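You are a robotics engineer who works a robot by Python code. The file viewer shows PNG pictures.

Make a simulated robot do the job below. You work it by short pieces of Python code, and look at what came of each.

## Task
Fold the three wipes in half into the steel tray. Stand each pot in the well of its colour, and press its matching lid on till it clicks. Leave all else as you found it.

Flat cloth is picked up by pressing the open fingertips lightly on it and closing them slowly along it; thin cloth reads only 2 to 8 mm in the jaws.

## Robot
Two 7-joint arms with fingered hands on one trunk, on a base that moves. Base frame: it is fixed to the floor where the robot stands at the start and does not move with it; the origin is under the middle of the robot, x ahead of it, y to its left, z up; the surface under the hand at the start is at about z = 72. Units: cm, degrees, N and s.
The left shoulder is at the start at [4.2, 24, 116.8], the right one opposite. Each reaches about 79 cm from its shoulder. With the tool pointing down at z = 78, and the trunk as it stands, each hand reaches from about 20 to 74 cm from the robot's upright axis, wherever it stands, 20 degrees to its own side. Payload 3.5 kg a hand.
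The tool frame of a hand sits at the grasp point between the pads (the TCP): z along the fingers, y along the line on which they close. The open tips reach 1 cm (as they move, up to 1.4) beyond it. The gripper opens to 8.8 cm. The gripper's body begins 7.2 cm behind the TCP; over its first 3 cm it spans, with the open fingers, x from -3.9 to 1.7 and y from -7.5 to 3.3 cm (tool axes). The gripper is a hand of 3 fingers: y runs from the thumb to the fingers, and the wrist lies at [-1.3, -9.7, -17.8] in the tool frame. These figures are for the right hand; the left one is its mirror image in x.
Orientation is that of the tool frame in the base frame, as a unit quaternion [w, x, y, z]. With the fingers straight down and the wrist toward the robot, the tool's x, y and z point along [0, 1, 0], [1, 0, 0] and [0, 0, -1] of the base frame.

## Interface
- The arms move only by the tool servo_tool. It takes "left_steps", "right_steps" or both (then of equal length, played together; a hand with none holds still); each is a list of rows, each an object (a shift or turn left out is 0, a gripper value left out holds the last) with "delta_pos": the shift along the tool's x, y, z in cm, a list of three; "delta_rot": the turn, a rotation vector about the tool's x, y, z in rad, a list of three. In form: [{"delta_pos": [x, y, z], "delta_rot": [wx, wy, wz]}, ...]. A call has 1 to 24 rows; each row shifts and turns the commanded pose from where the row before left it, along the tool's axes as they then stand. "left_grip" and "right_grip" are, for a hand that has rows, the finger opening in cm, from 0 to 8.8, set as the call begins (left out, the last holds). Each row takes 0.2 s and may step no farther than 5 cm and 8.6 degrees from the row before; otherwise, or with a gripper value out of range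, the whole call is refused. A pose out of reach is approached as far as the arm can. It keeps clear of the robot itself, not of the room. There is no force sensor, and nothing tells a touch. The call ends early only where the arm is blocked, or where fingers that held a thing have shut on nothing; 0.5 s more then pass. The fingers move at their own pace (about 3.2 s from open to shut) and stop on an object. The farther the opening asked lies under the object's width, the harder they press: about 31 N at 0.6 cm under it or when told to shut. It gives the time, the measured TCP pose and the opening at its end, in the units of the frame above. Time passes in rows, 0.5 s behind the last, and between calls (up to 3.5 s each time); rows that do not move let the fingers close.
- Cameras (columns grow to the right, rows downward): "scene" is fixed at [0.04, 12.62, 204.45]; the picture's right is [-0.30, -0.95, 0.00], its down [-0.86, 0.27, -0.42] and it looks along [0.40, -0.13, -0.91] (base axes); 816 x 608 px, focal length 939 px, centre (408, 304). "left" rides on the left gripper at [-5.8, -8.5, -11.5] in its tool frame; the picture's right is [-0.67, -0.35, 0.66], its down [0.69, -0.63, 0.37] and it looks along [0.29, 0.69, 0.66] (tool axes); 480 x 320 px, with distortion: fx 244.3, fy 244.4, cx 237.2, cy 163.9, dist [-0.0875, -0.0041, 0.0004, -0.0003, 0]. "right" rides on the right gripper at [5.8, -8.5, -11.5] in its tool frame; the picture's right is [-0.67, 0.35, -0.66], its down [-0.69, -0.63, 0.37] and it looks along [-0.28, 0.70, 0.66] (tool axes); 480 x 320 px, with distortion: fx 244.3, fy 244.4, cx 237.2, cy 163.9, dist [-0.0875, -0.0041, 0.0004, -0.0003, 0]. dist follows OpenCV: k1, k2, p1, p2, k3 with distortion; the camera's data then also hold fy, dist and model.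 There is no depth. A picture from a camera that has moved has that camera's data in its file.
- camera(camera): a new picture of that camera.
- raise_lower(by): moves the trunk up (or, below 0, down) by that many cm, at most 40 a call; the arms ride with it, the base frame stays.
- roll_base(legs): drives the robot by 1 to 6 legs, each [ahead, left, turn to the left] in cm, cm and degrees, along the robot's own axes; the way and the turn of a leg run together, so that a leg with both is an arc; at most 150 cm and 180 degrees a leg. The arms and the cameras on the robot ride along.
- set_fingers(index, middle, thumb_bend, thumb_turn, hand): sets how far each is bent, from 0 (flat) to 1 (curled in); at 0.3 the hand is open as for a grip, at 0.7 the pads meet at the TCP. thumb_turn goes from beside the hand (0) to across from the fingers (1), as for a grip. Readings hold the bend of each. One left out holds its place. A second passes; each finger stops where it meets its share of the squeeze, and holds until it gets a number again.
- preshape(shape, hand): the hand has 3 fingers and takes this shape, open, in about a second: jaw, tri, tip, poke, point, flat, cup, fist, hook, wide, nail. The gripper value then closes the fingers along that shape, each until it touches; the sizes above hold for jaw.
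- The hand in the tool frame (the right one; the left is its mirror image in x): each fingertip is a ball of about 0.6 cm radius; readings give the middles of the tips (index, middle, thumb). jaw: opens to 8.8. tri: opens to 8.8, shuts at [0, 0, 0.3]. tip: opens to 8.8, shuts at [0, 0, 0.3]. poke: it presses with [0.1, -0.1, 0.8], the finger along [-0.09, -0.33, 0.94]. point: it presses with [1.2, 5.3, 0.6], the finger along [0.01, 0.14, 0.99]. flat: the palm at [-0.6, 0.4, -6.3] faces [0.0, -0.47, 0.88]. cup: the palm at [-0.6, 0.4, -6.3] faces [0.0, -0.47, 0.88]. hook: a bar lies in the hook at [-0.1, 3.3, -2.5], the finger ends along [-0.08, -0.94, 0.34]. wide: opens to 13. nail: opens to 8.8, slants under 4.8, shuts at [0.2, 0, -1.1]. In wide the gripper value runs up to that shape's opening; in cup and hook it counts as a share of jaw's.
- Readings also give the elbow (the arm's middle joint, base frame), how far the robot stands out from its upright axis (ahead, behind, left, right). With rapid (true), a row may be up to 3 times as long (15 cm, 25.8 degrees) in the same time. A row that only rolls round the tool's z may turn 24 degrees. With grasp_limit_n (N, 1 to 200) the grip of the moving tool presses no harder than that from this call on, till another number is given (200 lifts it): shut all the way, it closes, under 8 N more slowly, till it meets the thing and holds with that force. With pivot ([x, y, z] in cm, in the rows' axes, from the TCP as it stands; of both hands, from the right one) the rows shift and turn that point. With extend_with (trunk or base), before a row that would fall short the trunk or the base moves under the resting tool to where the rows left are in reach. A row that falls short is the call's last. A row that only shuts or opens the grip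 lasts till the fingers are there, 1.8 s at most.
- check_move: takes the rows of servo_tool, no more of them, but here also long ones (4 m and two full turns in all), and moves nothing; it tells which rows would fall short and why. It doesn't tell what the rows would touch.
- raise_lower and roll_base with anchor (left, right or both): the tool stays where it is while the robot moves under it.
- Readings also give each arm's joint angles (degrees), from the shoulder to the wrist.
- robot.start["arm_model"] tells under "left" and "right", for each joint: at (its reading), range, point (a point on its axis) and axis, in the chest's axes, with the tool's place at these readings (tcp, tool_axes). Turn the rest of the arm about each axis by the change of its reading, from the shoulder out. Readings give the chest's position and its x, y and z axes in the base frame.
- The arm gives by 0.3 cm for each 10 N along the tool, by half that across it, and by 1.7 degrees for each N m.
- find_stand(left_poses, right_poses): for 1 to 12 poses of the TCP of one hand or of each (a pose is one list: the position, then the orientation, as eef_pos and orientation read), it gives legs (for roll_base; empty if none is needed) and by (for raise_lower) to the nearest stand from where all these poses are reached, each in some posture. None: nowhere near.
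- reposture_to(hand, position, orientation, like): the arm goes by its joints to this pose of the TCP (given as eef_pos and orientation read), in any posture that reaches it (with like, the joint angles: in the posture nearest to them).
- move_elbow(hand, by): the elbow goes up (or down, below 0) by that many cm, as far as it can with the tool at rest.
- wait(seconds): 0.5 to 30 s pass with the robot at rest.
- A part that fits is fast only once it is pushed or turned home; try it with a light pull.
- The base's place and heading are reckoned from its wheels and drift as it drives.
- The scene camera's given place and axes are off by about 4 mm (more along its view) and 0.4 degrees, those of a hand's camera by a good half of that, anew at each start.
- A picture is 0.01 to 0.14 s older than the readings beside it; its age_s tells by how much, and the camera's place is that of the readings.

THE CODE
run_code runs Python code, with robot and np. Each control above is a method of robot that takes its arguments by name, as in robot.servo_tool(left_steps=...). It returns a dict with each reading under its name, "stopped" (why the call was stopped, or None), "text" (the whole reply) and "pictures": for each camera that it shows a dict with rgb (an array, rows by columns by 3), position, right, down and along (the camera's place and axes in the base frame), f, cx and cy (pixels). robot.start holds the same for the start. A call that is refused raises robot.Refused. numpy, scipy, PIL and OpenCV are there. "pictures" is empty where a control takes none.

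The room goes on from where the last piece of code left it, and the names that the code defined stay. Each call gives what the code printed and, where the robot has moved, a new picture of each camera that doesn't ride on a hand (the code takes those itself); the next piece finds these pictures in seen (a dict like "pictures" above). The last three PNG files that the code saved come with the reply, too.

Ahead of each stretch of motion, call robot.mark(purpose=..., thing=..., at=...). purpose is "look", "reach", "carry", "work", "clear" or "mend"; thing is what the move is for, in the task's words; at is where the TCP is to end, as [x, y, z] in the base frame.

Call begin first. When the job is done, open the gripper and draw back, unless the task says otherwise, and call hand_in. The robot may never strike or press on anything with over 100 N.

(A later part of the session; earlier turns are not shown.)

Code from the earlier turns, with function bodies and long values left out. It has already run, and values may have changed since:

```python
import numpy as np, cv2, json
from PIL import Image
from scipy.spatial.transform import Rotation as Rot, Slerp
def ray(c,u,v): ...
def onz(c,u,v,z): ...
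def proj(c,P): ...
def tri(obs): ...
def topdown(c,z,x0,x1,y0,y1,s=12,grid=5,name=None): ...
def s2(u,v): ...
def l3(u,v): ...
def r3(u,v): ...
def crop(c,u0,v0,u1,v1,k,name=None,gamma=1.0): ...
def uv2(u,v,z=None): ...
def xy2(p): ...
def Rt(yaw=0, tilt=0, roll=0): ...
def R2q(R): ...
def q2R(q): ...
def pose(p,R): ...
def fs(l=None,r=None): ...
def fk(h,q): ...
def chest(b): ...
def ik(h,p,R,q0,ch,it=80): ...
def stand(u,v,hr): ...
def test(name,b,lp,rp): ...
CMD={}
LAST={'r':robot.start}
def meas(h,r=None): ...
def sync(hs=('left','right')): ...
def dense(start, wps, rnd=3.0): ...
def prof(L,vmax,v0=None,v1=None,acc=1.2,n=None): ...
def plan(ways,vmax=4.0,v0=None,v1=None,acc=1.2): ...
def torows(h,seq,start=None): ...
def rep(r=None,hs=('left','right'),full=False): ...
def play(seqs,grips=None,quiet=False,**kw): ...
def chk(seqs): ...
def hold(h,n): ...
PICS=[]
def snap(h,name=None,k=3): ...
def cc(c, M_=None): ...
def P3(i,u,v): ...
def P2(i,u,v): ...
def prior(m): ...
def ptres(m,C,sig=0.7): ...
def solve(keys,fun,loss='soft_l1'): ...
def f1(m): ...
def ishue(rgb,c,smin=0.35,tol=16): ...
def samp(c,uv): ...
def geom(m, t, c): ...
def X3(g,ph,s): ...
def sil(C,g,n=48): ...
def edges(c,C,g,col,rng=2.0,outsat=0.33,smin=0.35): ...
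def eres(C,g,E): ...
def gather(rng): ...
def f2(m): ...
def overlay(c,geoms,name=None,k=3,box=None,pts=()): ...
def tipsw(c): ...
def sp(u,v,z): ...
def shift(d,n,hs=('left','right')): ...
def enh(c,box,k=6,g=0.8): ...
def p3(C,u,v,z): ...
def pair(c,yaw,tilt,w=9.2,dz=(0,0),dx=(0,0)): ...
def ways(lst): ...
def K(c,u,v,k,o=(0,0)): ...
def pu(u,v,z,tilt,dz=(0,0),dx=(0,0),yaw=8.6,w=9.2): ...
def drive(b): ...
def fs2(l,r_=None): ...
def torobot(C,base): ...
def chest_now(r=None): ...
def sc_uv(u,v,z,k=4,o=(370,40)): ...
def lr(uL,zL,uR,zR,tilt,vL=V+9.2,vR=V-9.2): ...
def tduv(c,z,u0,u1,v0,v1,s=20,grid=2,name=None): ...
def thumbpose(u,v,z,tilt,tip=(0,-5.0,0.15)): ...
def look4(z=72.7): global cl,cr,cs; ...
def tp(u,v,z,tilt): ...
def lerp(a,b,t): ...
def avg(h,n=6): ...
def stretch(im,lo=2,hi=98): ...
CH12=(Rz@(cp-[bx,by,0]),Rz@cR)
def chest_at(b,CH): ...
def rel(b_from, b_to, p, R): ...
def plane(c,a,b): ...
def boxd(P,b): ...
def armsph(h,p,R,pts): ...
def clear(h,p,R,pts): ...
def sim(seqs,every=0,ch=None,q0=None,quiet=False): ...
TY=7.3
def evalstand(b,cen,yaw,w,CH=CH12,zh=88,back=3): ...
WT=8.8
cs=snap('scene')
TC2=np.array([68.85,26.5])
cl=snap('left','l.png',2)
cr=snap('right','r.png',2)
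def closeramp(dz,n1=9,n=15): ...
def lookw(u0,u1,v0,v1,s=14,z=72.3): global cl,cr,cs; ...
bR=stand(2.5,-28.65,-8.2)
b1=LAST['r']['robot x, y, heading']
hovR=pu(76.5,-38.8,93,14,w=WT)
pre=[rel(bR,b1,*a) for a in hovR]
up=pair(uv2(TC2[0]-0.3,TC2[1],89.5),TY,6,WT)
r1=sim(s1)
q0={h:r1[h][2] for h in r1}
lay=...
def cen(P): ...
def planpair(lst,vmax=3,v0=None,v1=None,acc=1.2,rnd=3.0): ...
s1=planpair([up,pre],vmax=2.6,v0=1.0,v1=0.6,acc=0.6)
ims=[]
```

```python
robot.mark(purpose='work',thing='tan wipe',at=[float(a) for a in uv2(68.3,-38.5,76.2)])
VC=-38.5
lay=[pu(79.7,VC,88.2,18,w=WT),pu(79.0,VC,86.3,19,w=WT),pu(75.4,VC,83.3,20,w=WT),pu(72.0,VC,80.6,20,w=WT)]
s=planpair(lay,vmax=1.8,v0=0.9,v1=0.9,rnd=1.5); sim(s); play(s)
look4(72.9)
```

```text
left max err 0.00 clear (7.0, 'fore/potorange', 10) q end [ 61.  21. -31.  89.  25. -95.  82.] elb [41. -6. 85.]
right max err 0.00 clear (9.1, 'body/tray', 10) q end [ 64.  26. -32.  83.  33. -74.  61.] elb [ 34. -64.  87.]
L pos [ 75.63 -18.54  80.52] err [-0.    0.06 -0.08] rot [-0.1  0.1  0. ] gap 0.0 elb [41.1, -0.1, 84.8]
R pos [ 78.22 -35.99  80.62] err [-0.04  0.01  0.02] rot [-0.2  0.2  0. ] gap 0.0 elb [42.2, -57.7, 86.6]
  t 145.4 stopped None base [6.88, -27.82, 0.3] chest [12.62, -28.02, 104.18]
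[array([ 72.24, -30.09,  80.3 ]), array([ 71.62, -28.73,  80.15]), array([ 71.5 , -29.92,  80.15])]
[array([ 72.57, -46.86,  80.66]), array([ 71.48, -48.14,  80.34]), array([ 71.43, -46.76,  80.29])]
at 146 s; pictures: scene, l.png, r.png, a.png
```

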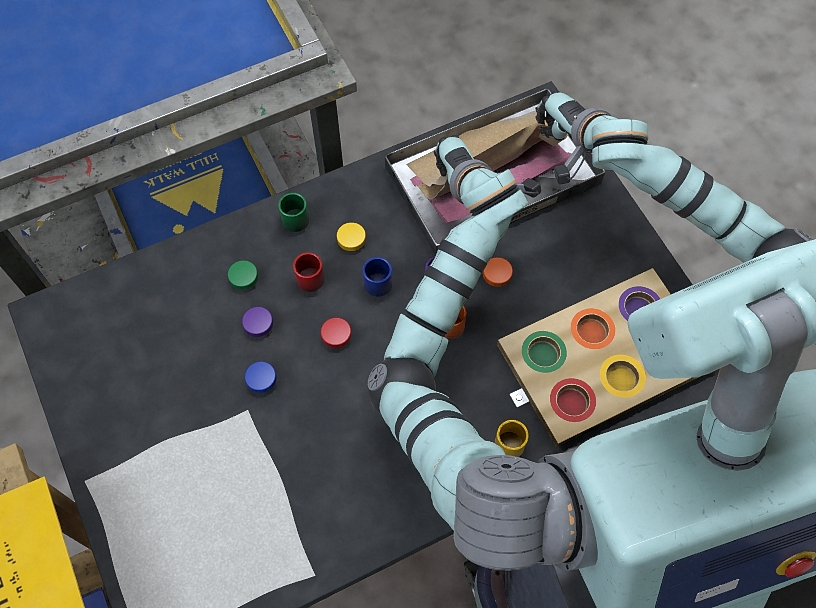

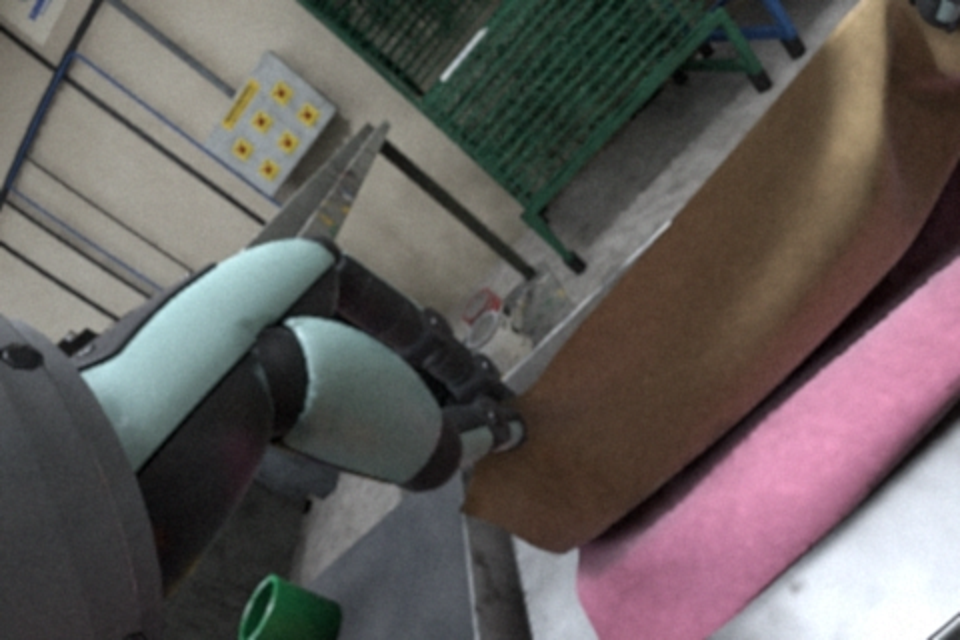

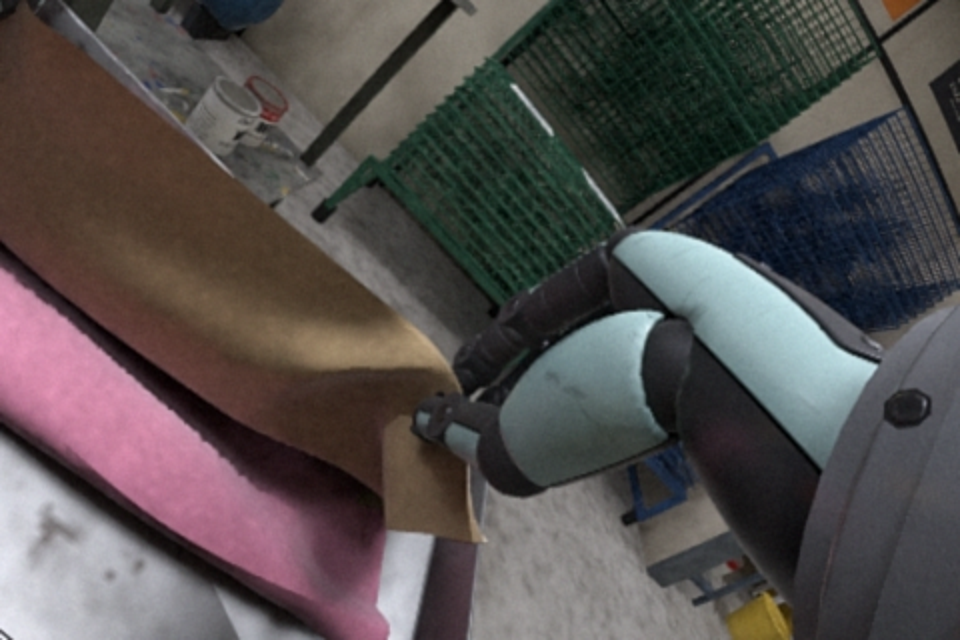

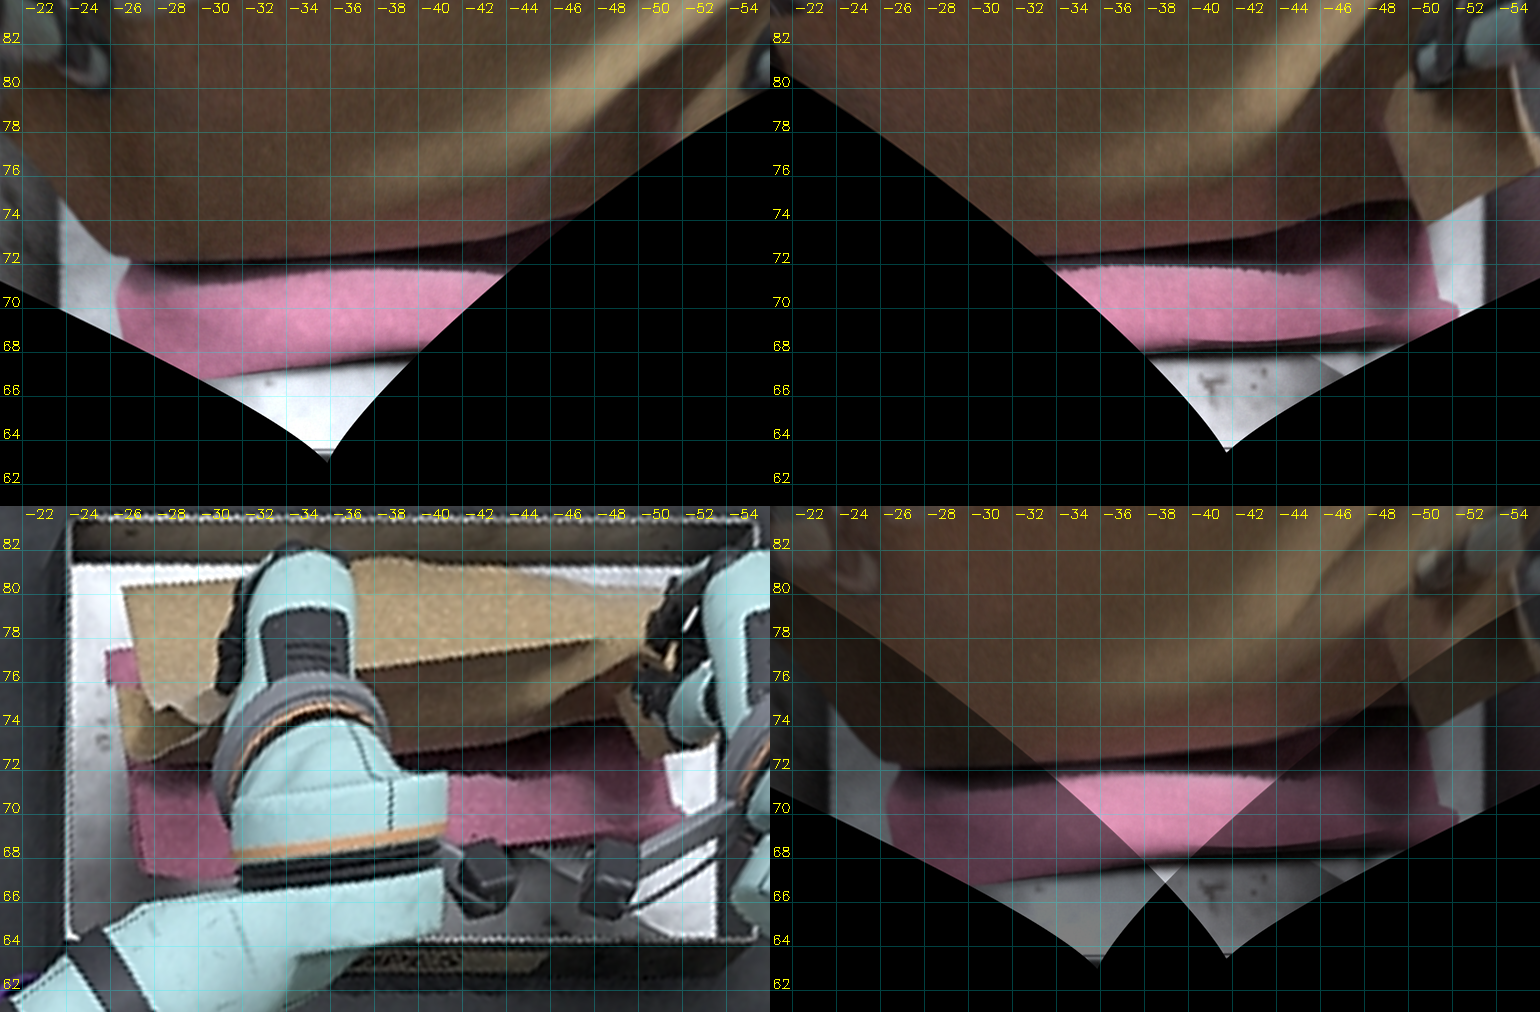

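```python
s=planpair([pu(69.6,VC,78.0,19,w=WT),pu(67.9,VC,76.2,17,w=WT)],vmax=1.4,v0=0.9,v1=0.5,rnd=1.5); sim(s); play(s)
look4(72.9)
```

```text
left max err 0.01 clear (4.0, 'upper/table', 5) q end [ 54.  20. -33.  94.  23. -97.  84.] elb [38. -6. 82.]
right max err 0.00 clear (5.1, 'body/tray', 5) q end [ 56.  26. -32.  90.  31. -77.  62.] elb [ 30. -64.  84.]
L pos [ 71.56 -19.23  76.17] err [-0.02 -0.02 -0.03] rot [-0.3 -0.2  0.2] gap 0.0 elb [38.4, 0.3, 82.0]
R pos [ 74.22 -36.6   76.19] err [ 0.01  0.01 -0.01] rot [-0.1 -0.4  0.2] gap 0.0 elb [39.5, -59.4, 83.8]
  t 147.2 stopped None base [6.88, -27.82, 0.3] chest [12.61, -28.02, 104.13]
[array([ 68.1 , -30.17,  75.94]), array([ 67.47, -28.81,  75.81]), array([ 67.36, -30.  ,  75.82])]
[array([ 68.53, -46.87,  76.2 ]), array([ 67.42, -48.15,  75.93]), array([ 67.37, -46.77,  75.88])]
at 147 s; pictures: scene, l.png, r.png, a.png
```

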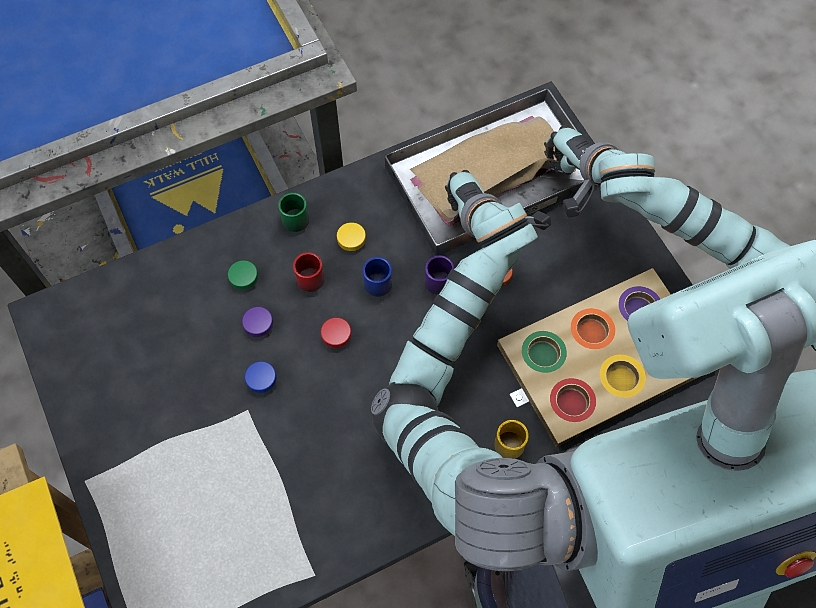

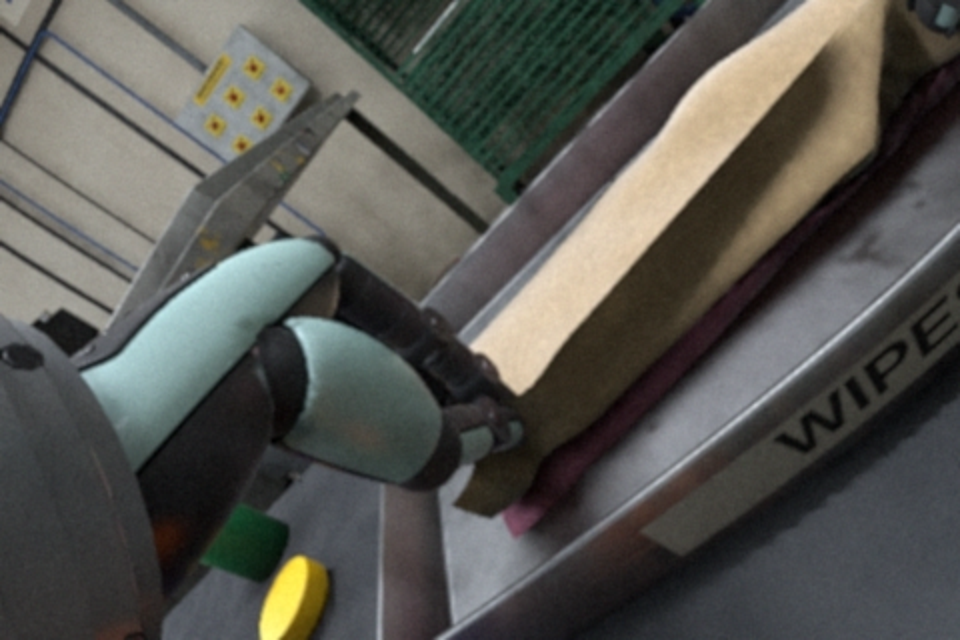

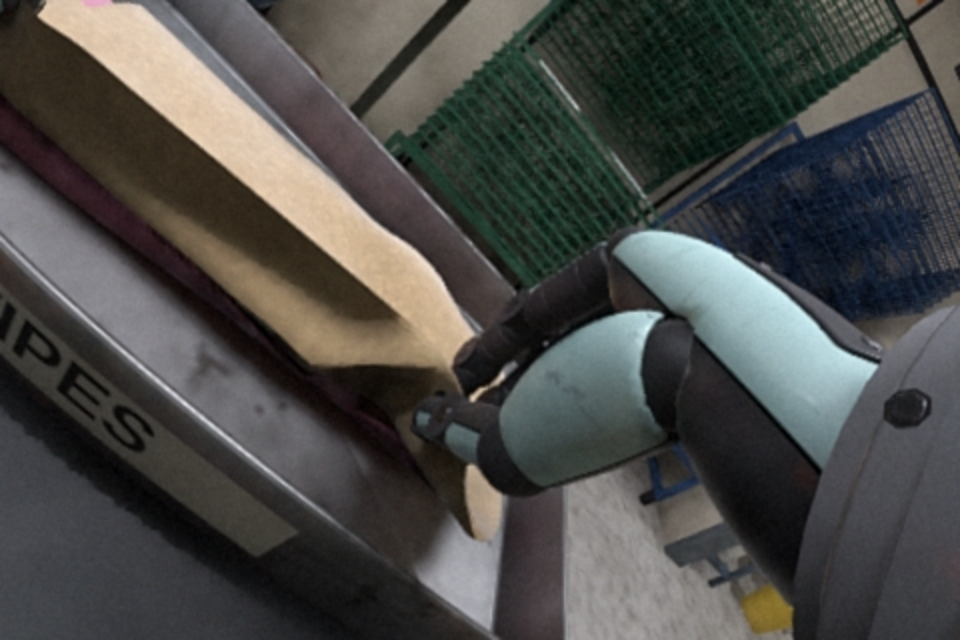

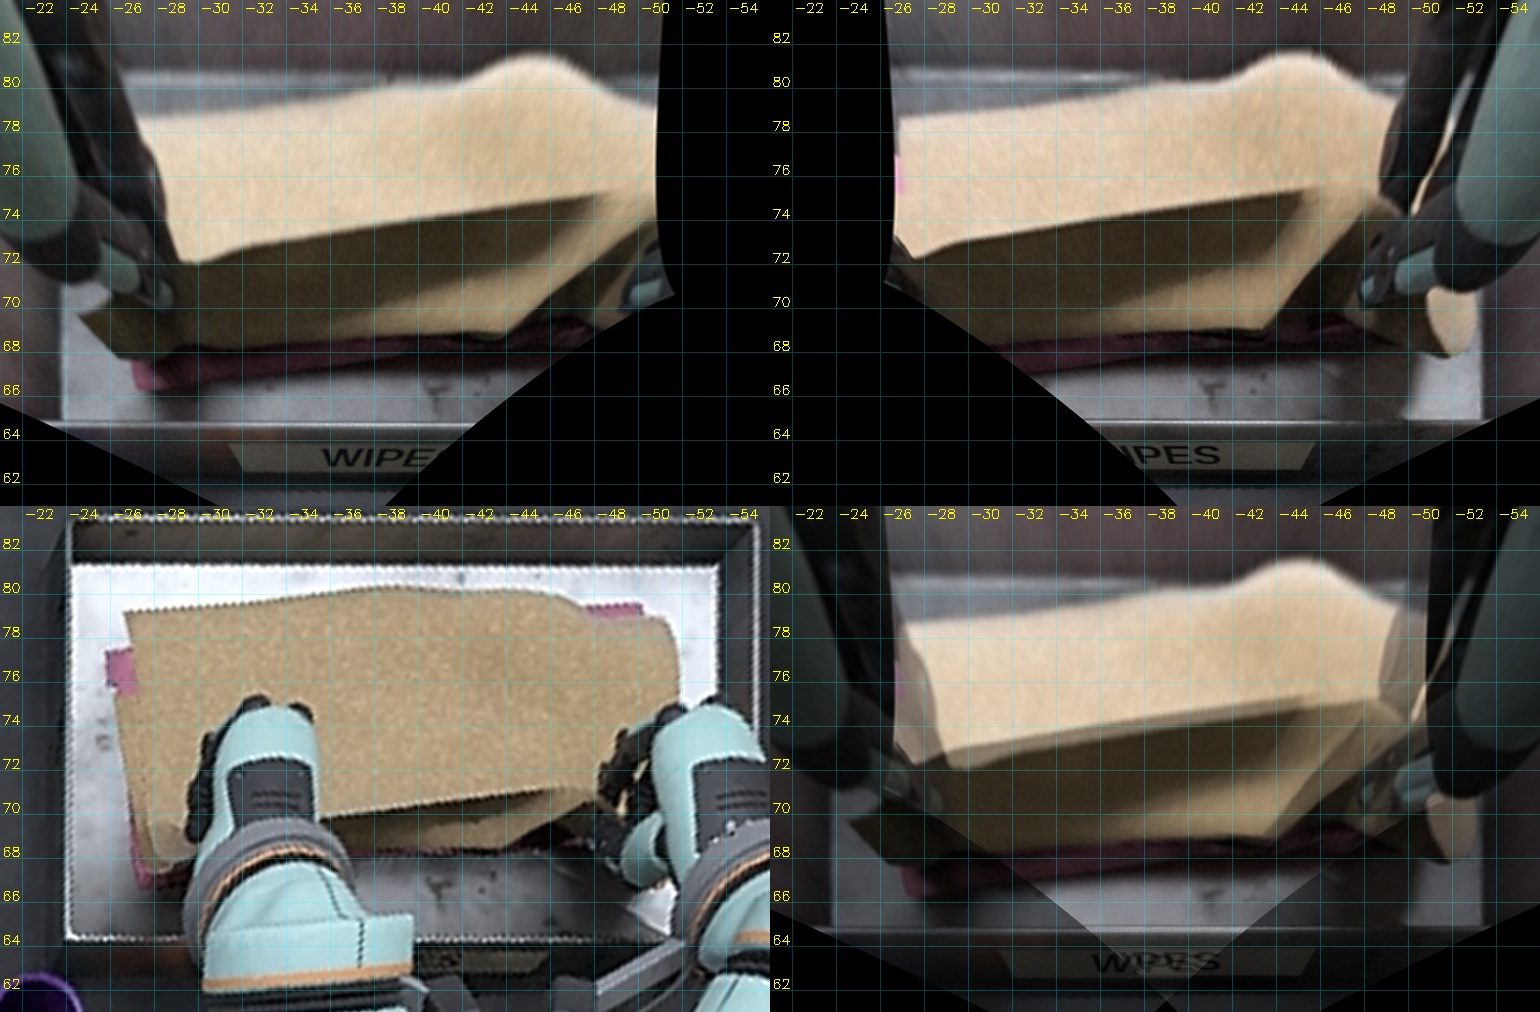

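```python
ca=avg('scene',8); crop(ca,400,90,620,240,6,'b.png',gamma=0.8)
a=avg('left',6); b=avg('right',6)
Image.fromarray(np.hstack([crop(a,300,0,480,130,4),crop(b,130,60,310,190,4)])).save('c.png')
```

```text
at 147 s; pictures: b.png, c.png
```

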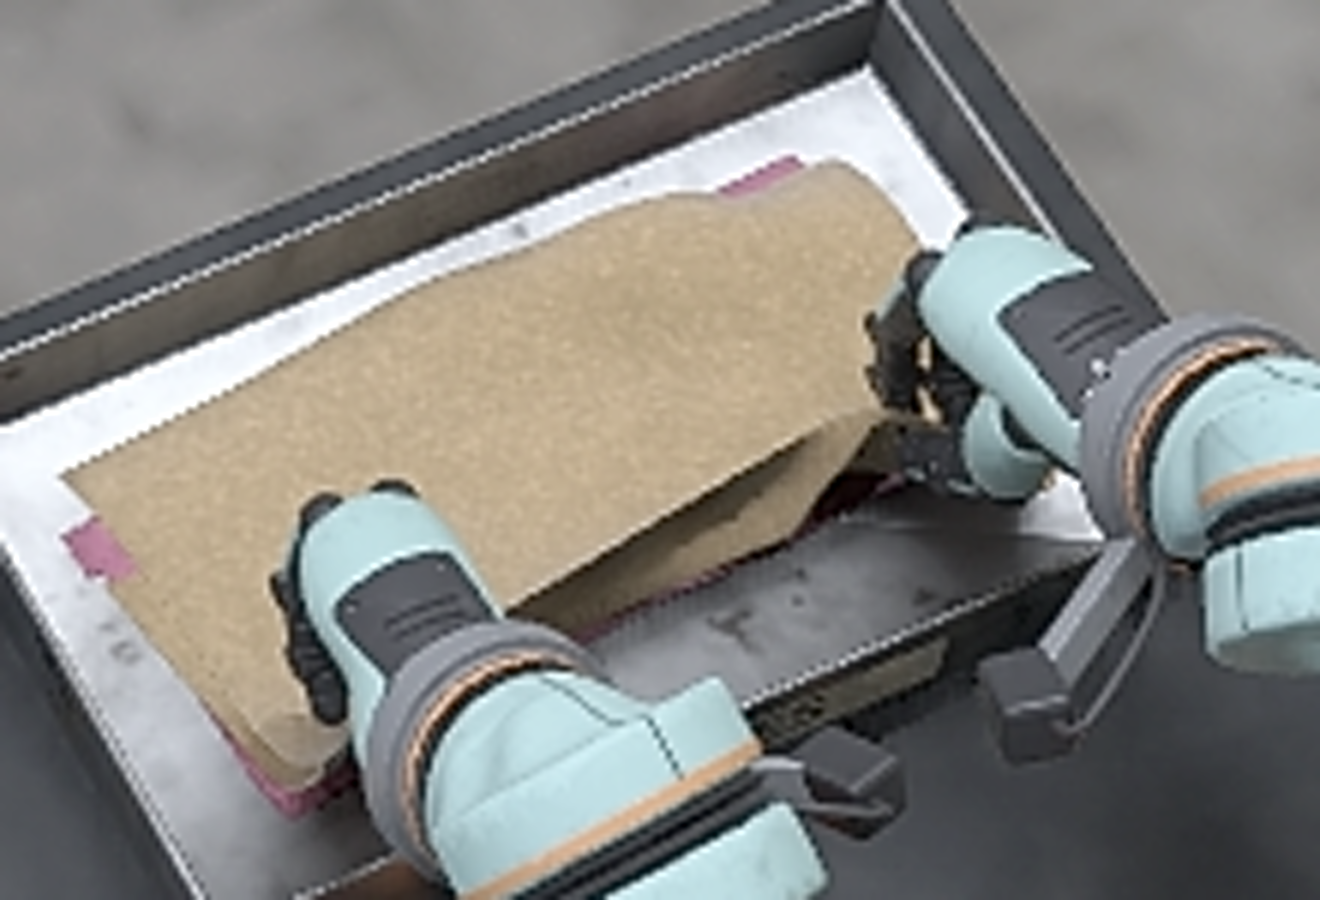

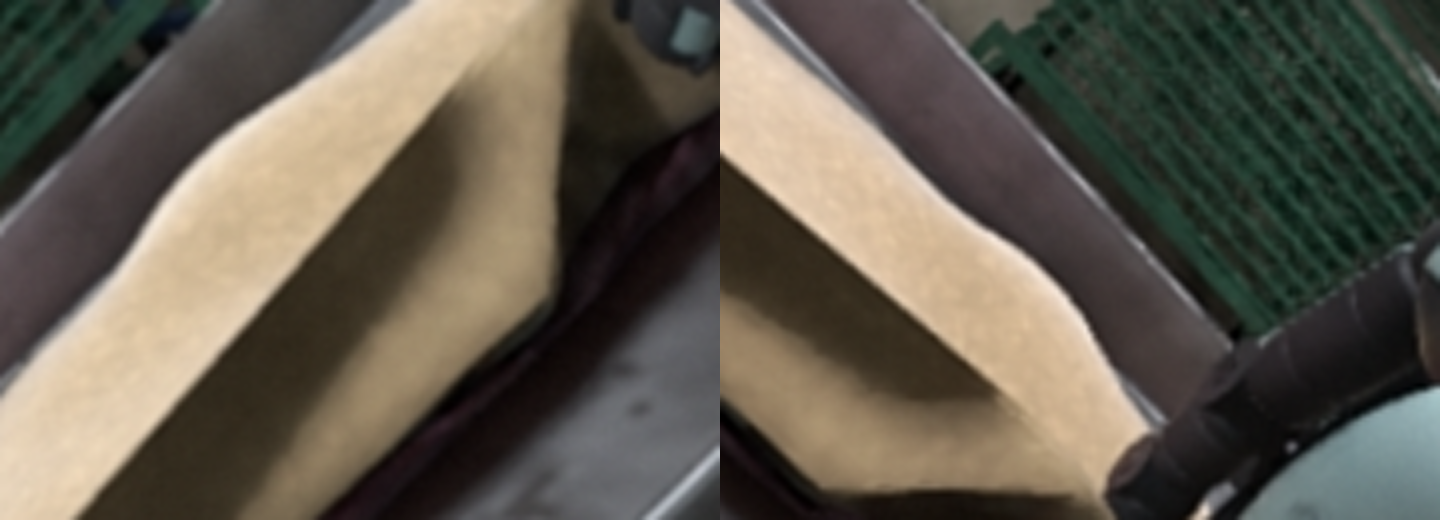

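```python
s=planpair([pu(66.4,VC,75.9,12,w=WT)],vmax=0.8,v0=0.5,v1=0.4); play(s,quiet=True)
c_mid=avg('scene',3)
robot.mark(purpose='clear',thing='tan wipe',at=[float(a) for a in uv2(64.5,VC,86)])
seq=[pu(66.4,VC,76.0,12,w=WT),pu(66.35,VC,76.15,12,w=WT),pu(66.3,VC,76.4,12,w=WT),pu(66.1,VC,76.8,12,w=WT),pu(65.8,VC,77.4,12,w=WT),pu(65.4,VC,78.2,12,w=WT),pu(65.0,VC,79.3,11.5,w=WT),pu(64.7,VC,80.8,11,w=WT),pu(64.5,VC,82.6,10.5,w=WT),pu(64.5,VC,84.4,10,w=WT),pu(64.5,VC,85.6,10,w=WT)]
s=ways(seq); sim(s); play(s,grips={'left':3.2,'right':3.2})
look4(73.2)
tduv(c_mid,73.2,61,84,-56,-21,s=22,name='b.png');
```

```text
left max err 0.01 clear (3.5, 'upper/table', 5) q end [  59.   11.  -19.  104.   40. -128.   84.] elb [ 39. -10.  83.]
right max err 0.01 clear (5.5, 'body/tray', 0) q end [  63.   26.  -24.  101.   54. -107.   69.] elb [ 33. -64.  86.]
L pos [ 68.24 -19.69  85.58] err [ 0.02  0.03 -0.02] rot [-0.  -0.2  0.1] gap 3.31 elb [40.2, -3.9, 83.4]
R pos [ 70.82 -37.17  85.66] err [-0.03 -0.05  0.06] rot [-0.2 -0.2  0.3] gap 3.29 elb [42.0, -58.8, 86.7]
  t 151.3 stopped None base [6.88, -27.82, 0.3] chest [12.58, -28.03, 104.19]
[array([ 66.73, -30.14,  85.75]), array([ 66.73, -28.73,  85.73]), array([ 62.31, -29.69,  84.93])]
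[array([ 66.66, -46.87,  85.68]), array([ 66.66, -48.21,  85.74]), array([ 62.29, -47.34,  85.1 ])]
at 151 s; pictures: scene, r.png, a.png, b.png
```

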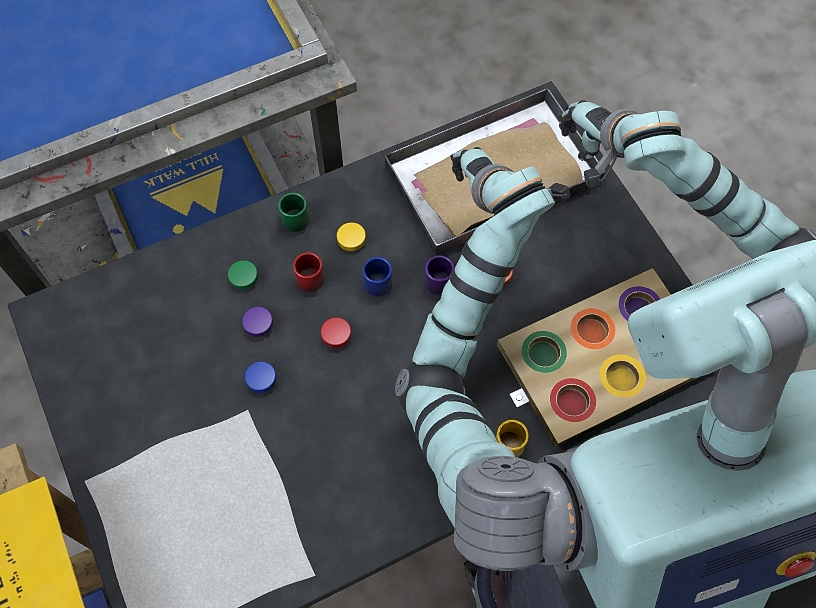

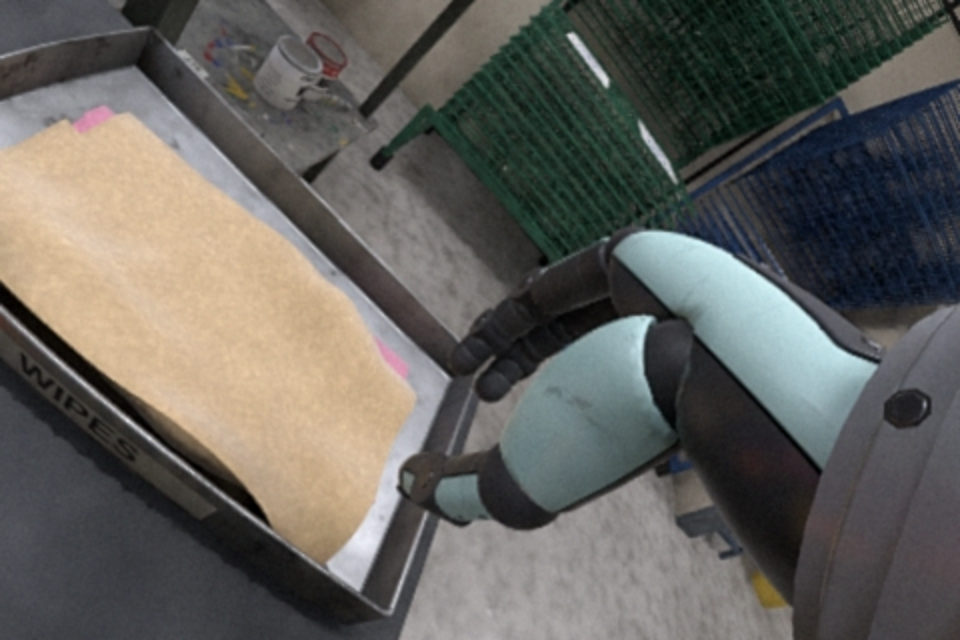

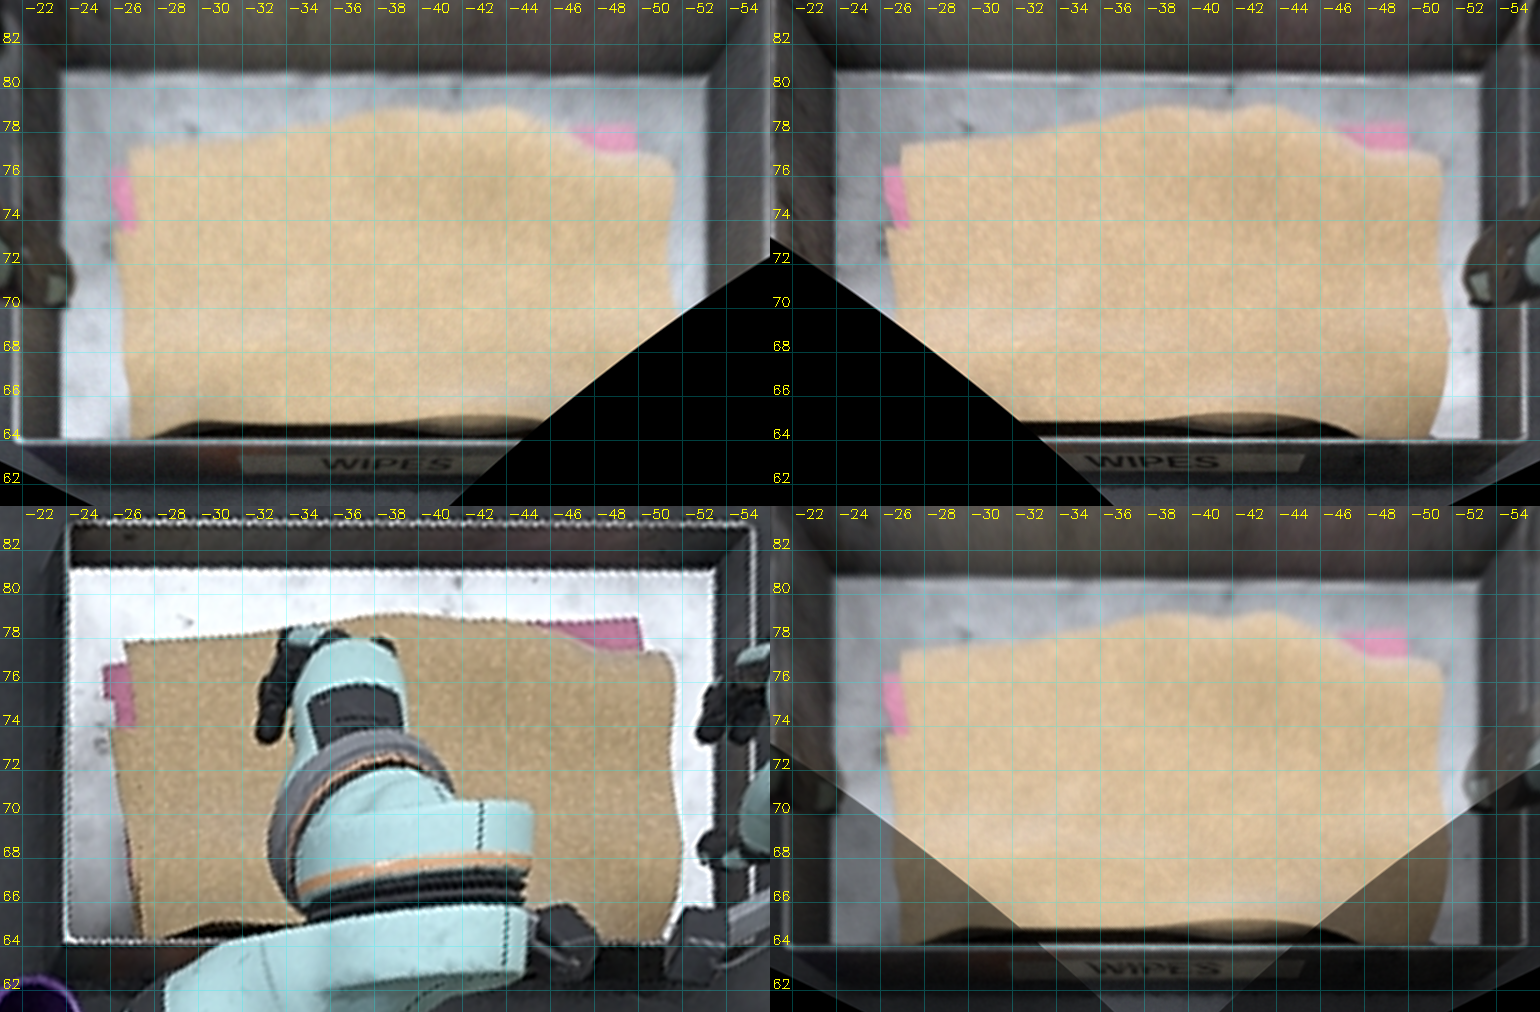

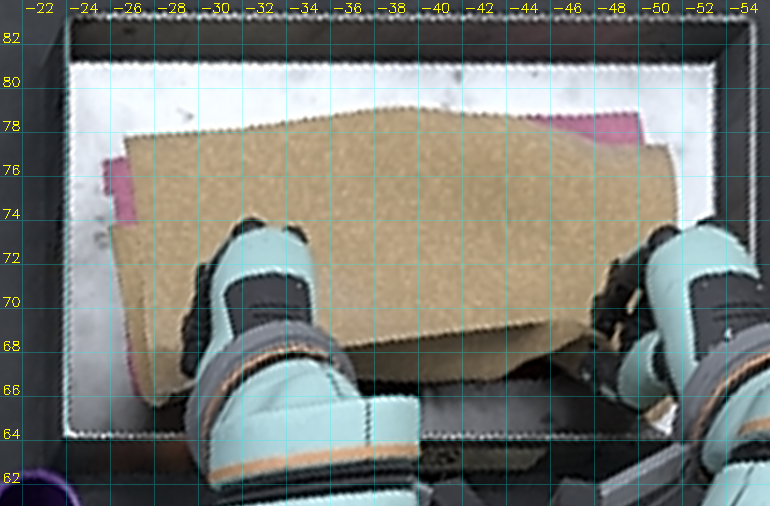

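```python
def sideview(c,x=0.0,s=50,y0=-8,y1=7,z0=-9,z1=2):
    p,R=c['tool']; ys=np.arange(y0,y1,1/s); zs=np.arange(z0,z1,1/s); Yg,Zg=np.meshgrid(ys,zs)
    P=p+np.stack([np.full_like(Yg,x),Yg,Zg],-1)@R.T; uv=proj(cc(c),P).astype(np.float32)
    im=cv2.remap(np.ascontiguousarray(c['rgb']),uv[...,0],uv[...,1],cv2.INTER_CUBIC); im=(255*(im/255.)**0.7).astype(np.uint8); ov=im.copy()
    for y in range(y0,y1): cv2.line(ov,(int((y-y0)*s),0),(int((y-y0)*s),im.shape[0]),(0,255,255),1); cv2.putText(ov,str(y),(int((y-y0)*s)+2,12),0,0.45,(255,255,0),1)
    for z in range(z0,z1): cv2.line(ov,(0,int((z-z0)*s)),(im.shape[1],int((z-z0)*s)),(0,255,255),1); cv2.putText(ov,str(z),(2,int((z-z0)*s)-2),0,0.45,(255,255,0),1)
    im=cv2.addWeighted(im,0.5,ov,0.5,0)
    for t in c['tips']: cv2.circle(im,(int((t[1]-y0)*s),int((t[2]-z0)*s)),int(0.6*s),(255,0,0),1)
    return im
a=avg('left',6); b=avg('right',6)
shut=[c for c in PICS if c['cam']=='right' and 'tips' in c and abs(c['tips'][2][1])<1][-1]
Image.fromarray(np.hstack([sideview(b),sideview(shut)])).save('c.png')
ca=avg('scene',8); crop(ca,400,110,620,260,6,'b.png',gamma=0.8)
Image.fromarray(np.vstack([np.hstack([tduv(c,z,60,72,-56,-21,s=22) for c in (a,b)]) for z in (72.3,74,75.9)])).save('a.png')
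print([xy2(np.array(cc(c)['position'])).round(1) for c in (a,b)])
```

```text
[array([ 53.9, -35.8,  95.4]), array([ 54.1, -41.7,  95.4])]
at 151 s; pictures: c.png, b.png, a.png
```

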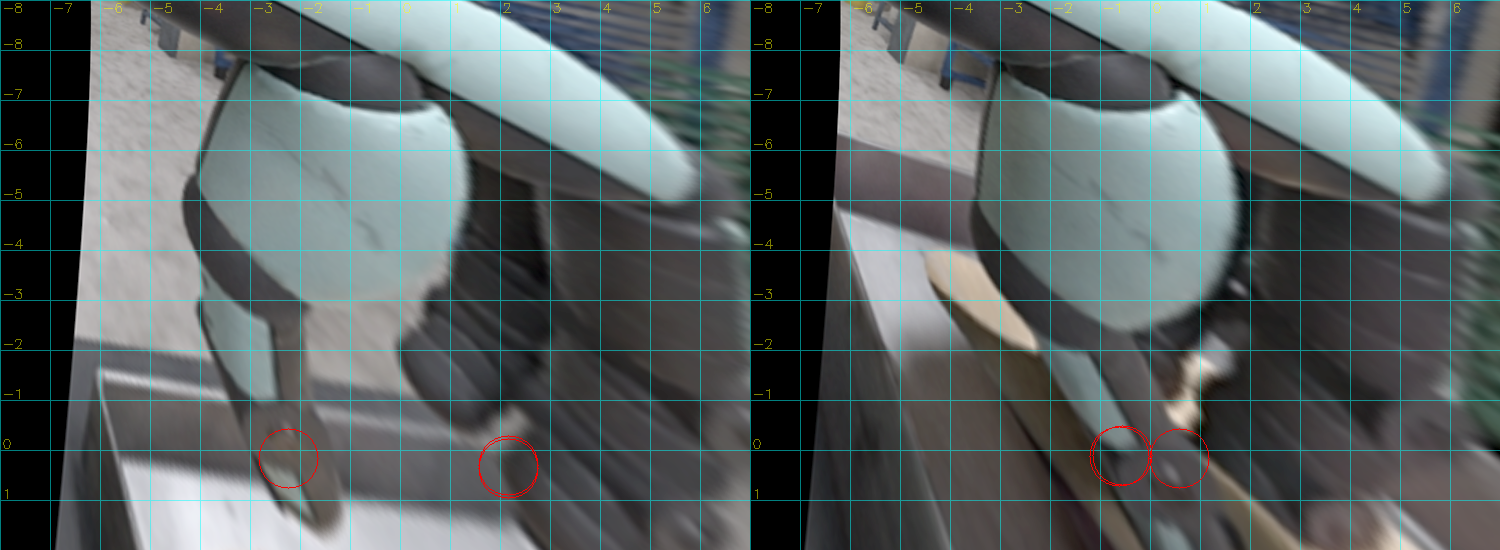

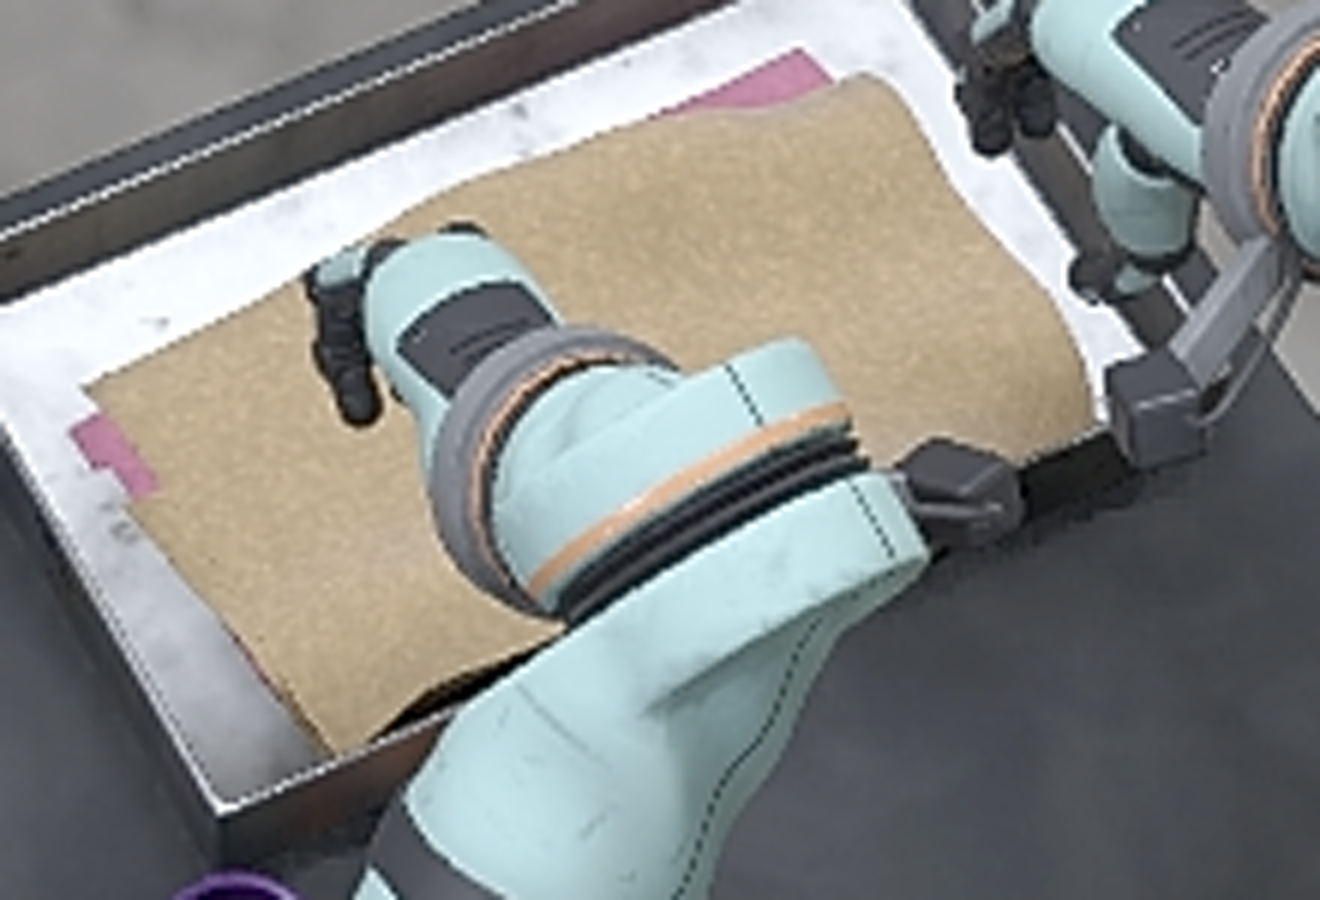

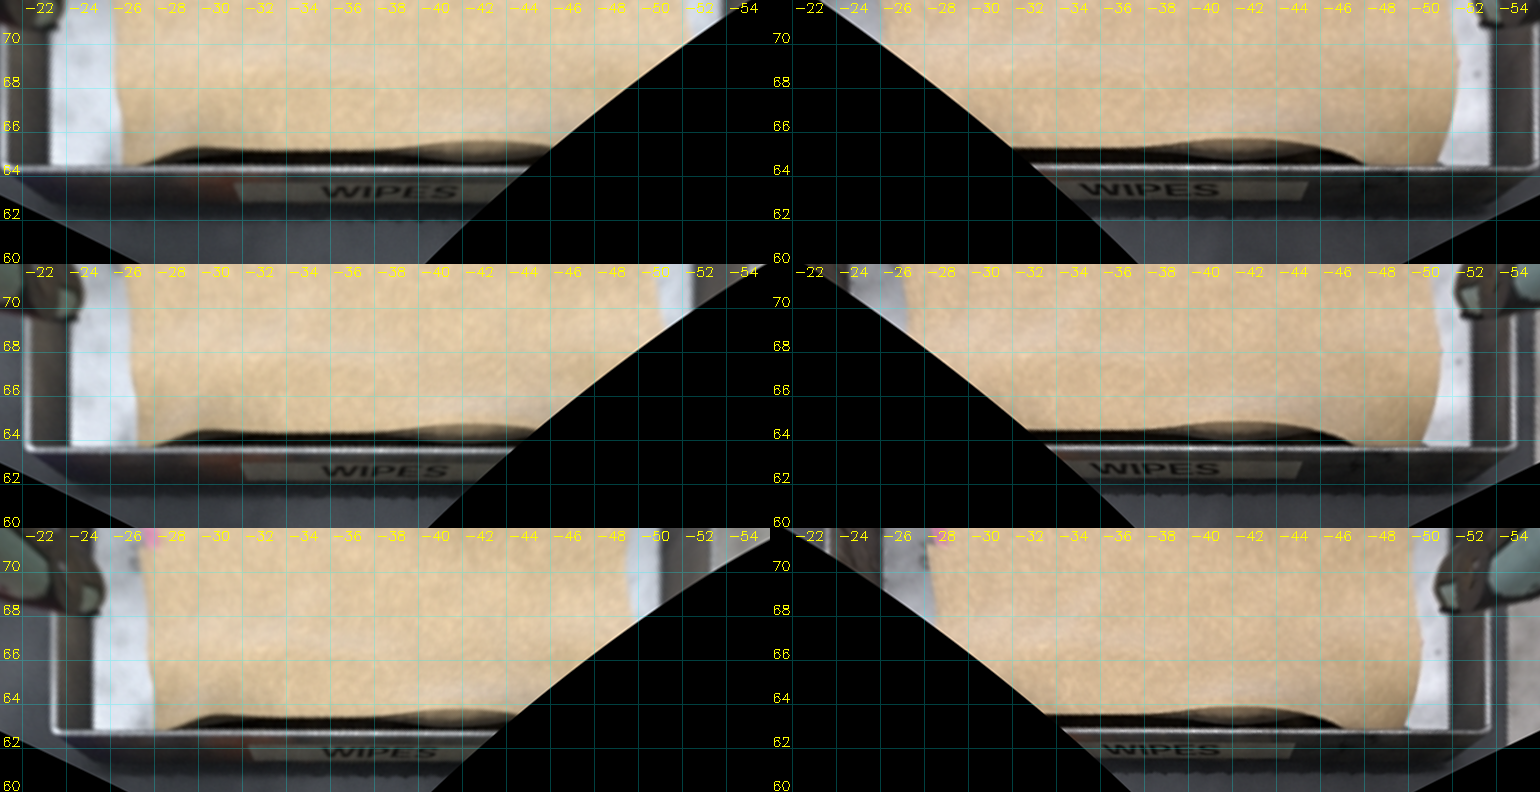

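```python
robot.mark(purpose='mend',thing='tan wipe',at=[float(a) for a in uv2(73.6,VC,73.8)])
W2=9.3
s=planpair([pu(70.8,VC,78,2,w=W2),pu(71.3,VC,73.85,0.5,w=W2)],vmax=2.6,v0=1.0,v1=0.4); sim(s)
play(s,grips={'left':1.9,'right':2.6},quiet=True); rep(full=True)
look4(73.2)
```

```text
left max err 0.00 clear (4.1, 'body/tray', 7) q end [ 64.  17. -27.  74.  39. -97.  75.] elb [41. -8. 85.]
right max err 0.00 clear (4.1, 'body/tray', 7) q end [ 69.  21. -31.  65.  48. -81.  53.] elb [ 35. -61.  88.]
L pos [ 74.87 -18.17  73.79] err [ 0.01  0.04 -0.06] rot [-0.1 -0.1 -0.1] gap 1.75 elb [41.7, -2.1, 85.2] q [63.2, 17.2, -26.2, 75.1, 38.7, -97.7, 75.1] tips [[-0.51, 1.49, 0.44], [0.91, 1.58, 0.34], [-0.01, -1.59, 0.26]] bend [0.61, 0.61, 0.63, 1.0]
R pos [ 77.69 -36.6   73.85] err [0.04 0.   0.  ] rot [0.1 0.  0.2] gap 2.45 elb [43.7, -54.7, 87.9] q [68.4, 21.0, -29.8, 66.0, 47.6, -81.5, 52.4] tips [[0.53, 1.83, 0.23], [-0.83, 1.99, 0.26], [0.01, -1.89, 0.25]] bend [0.59, 0.58, 0.6, 1.0]
  t 153.4 stopped None base [6.88, -27.82, 0.3] chest [12.64, -28.02, 104.14]
[array([ 72.8 , -29.67,  73.37]), array([ 72.9 , -28.25,  73.46]), array([ 69.72, -29.17,  73.51])]
[array([ 73.17, -47.27,  73.64]), array([ 73.34, -48.63,  73.61]), array([ 69.46, -47.8 ,  73.58])]
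at 153 s; pictures: scene, l.png, r.png, a.png
```

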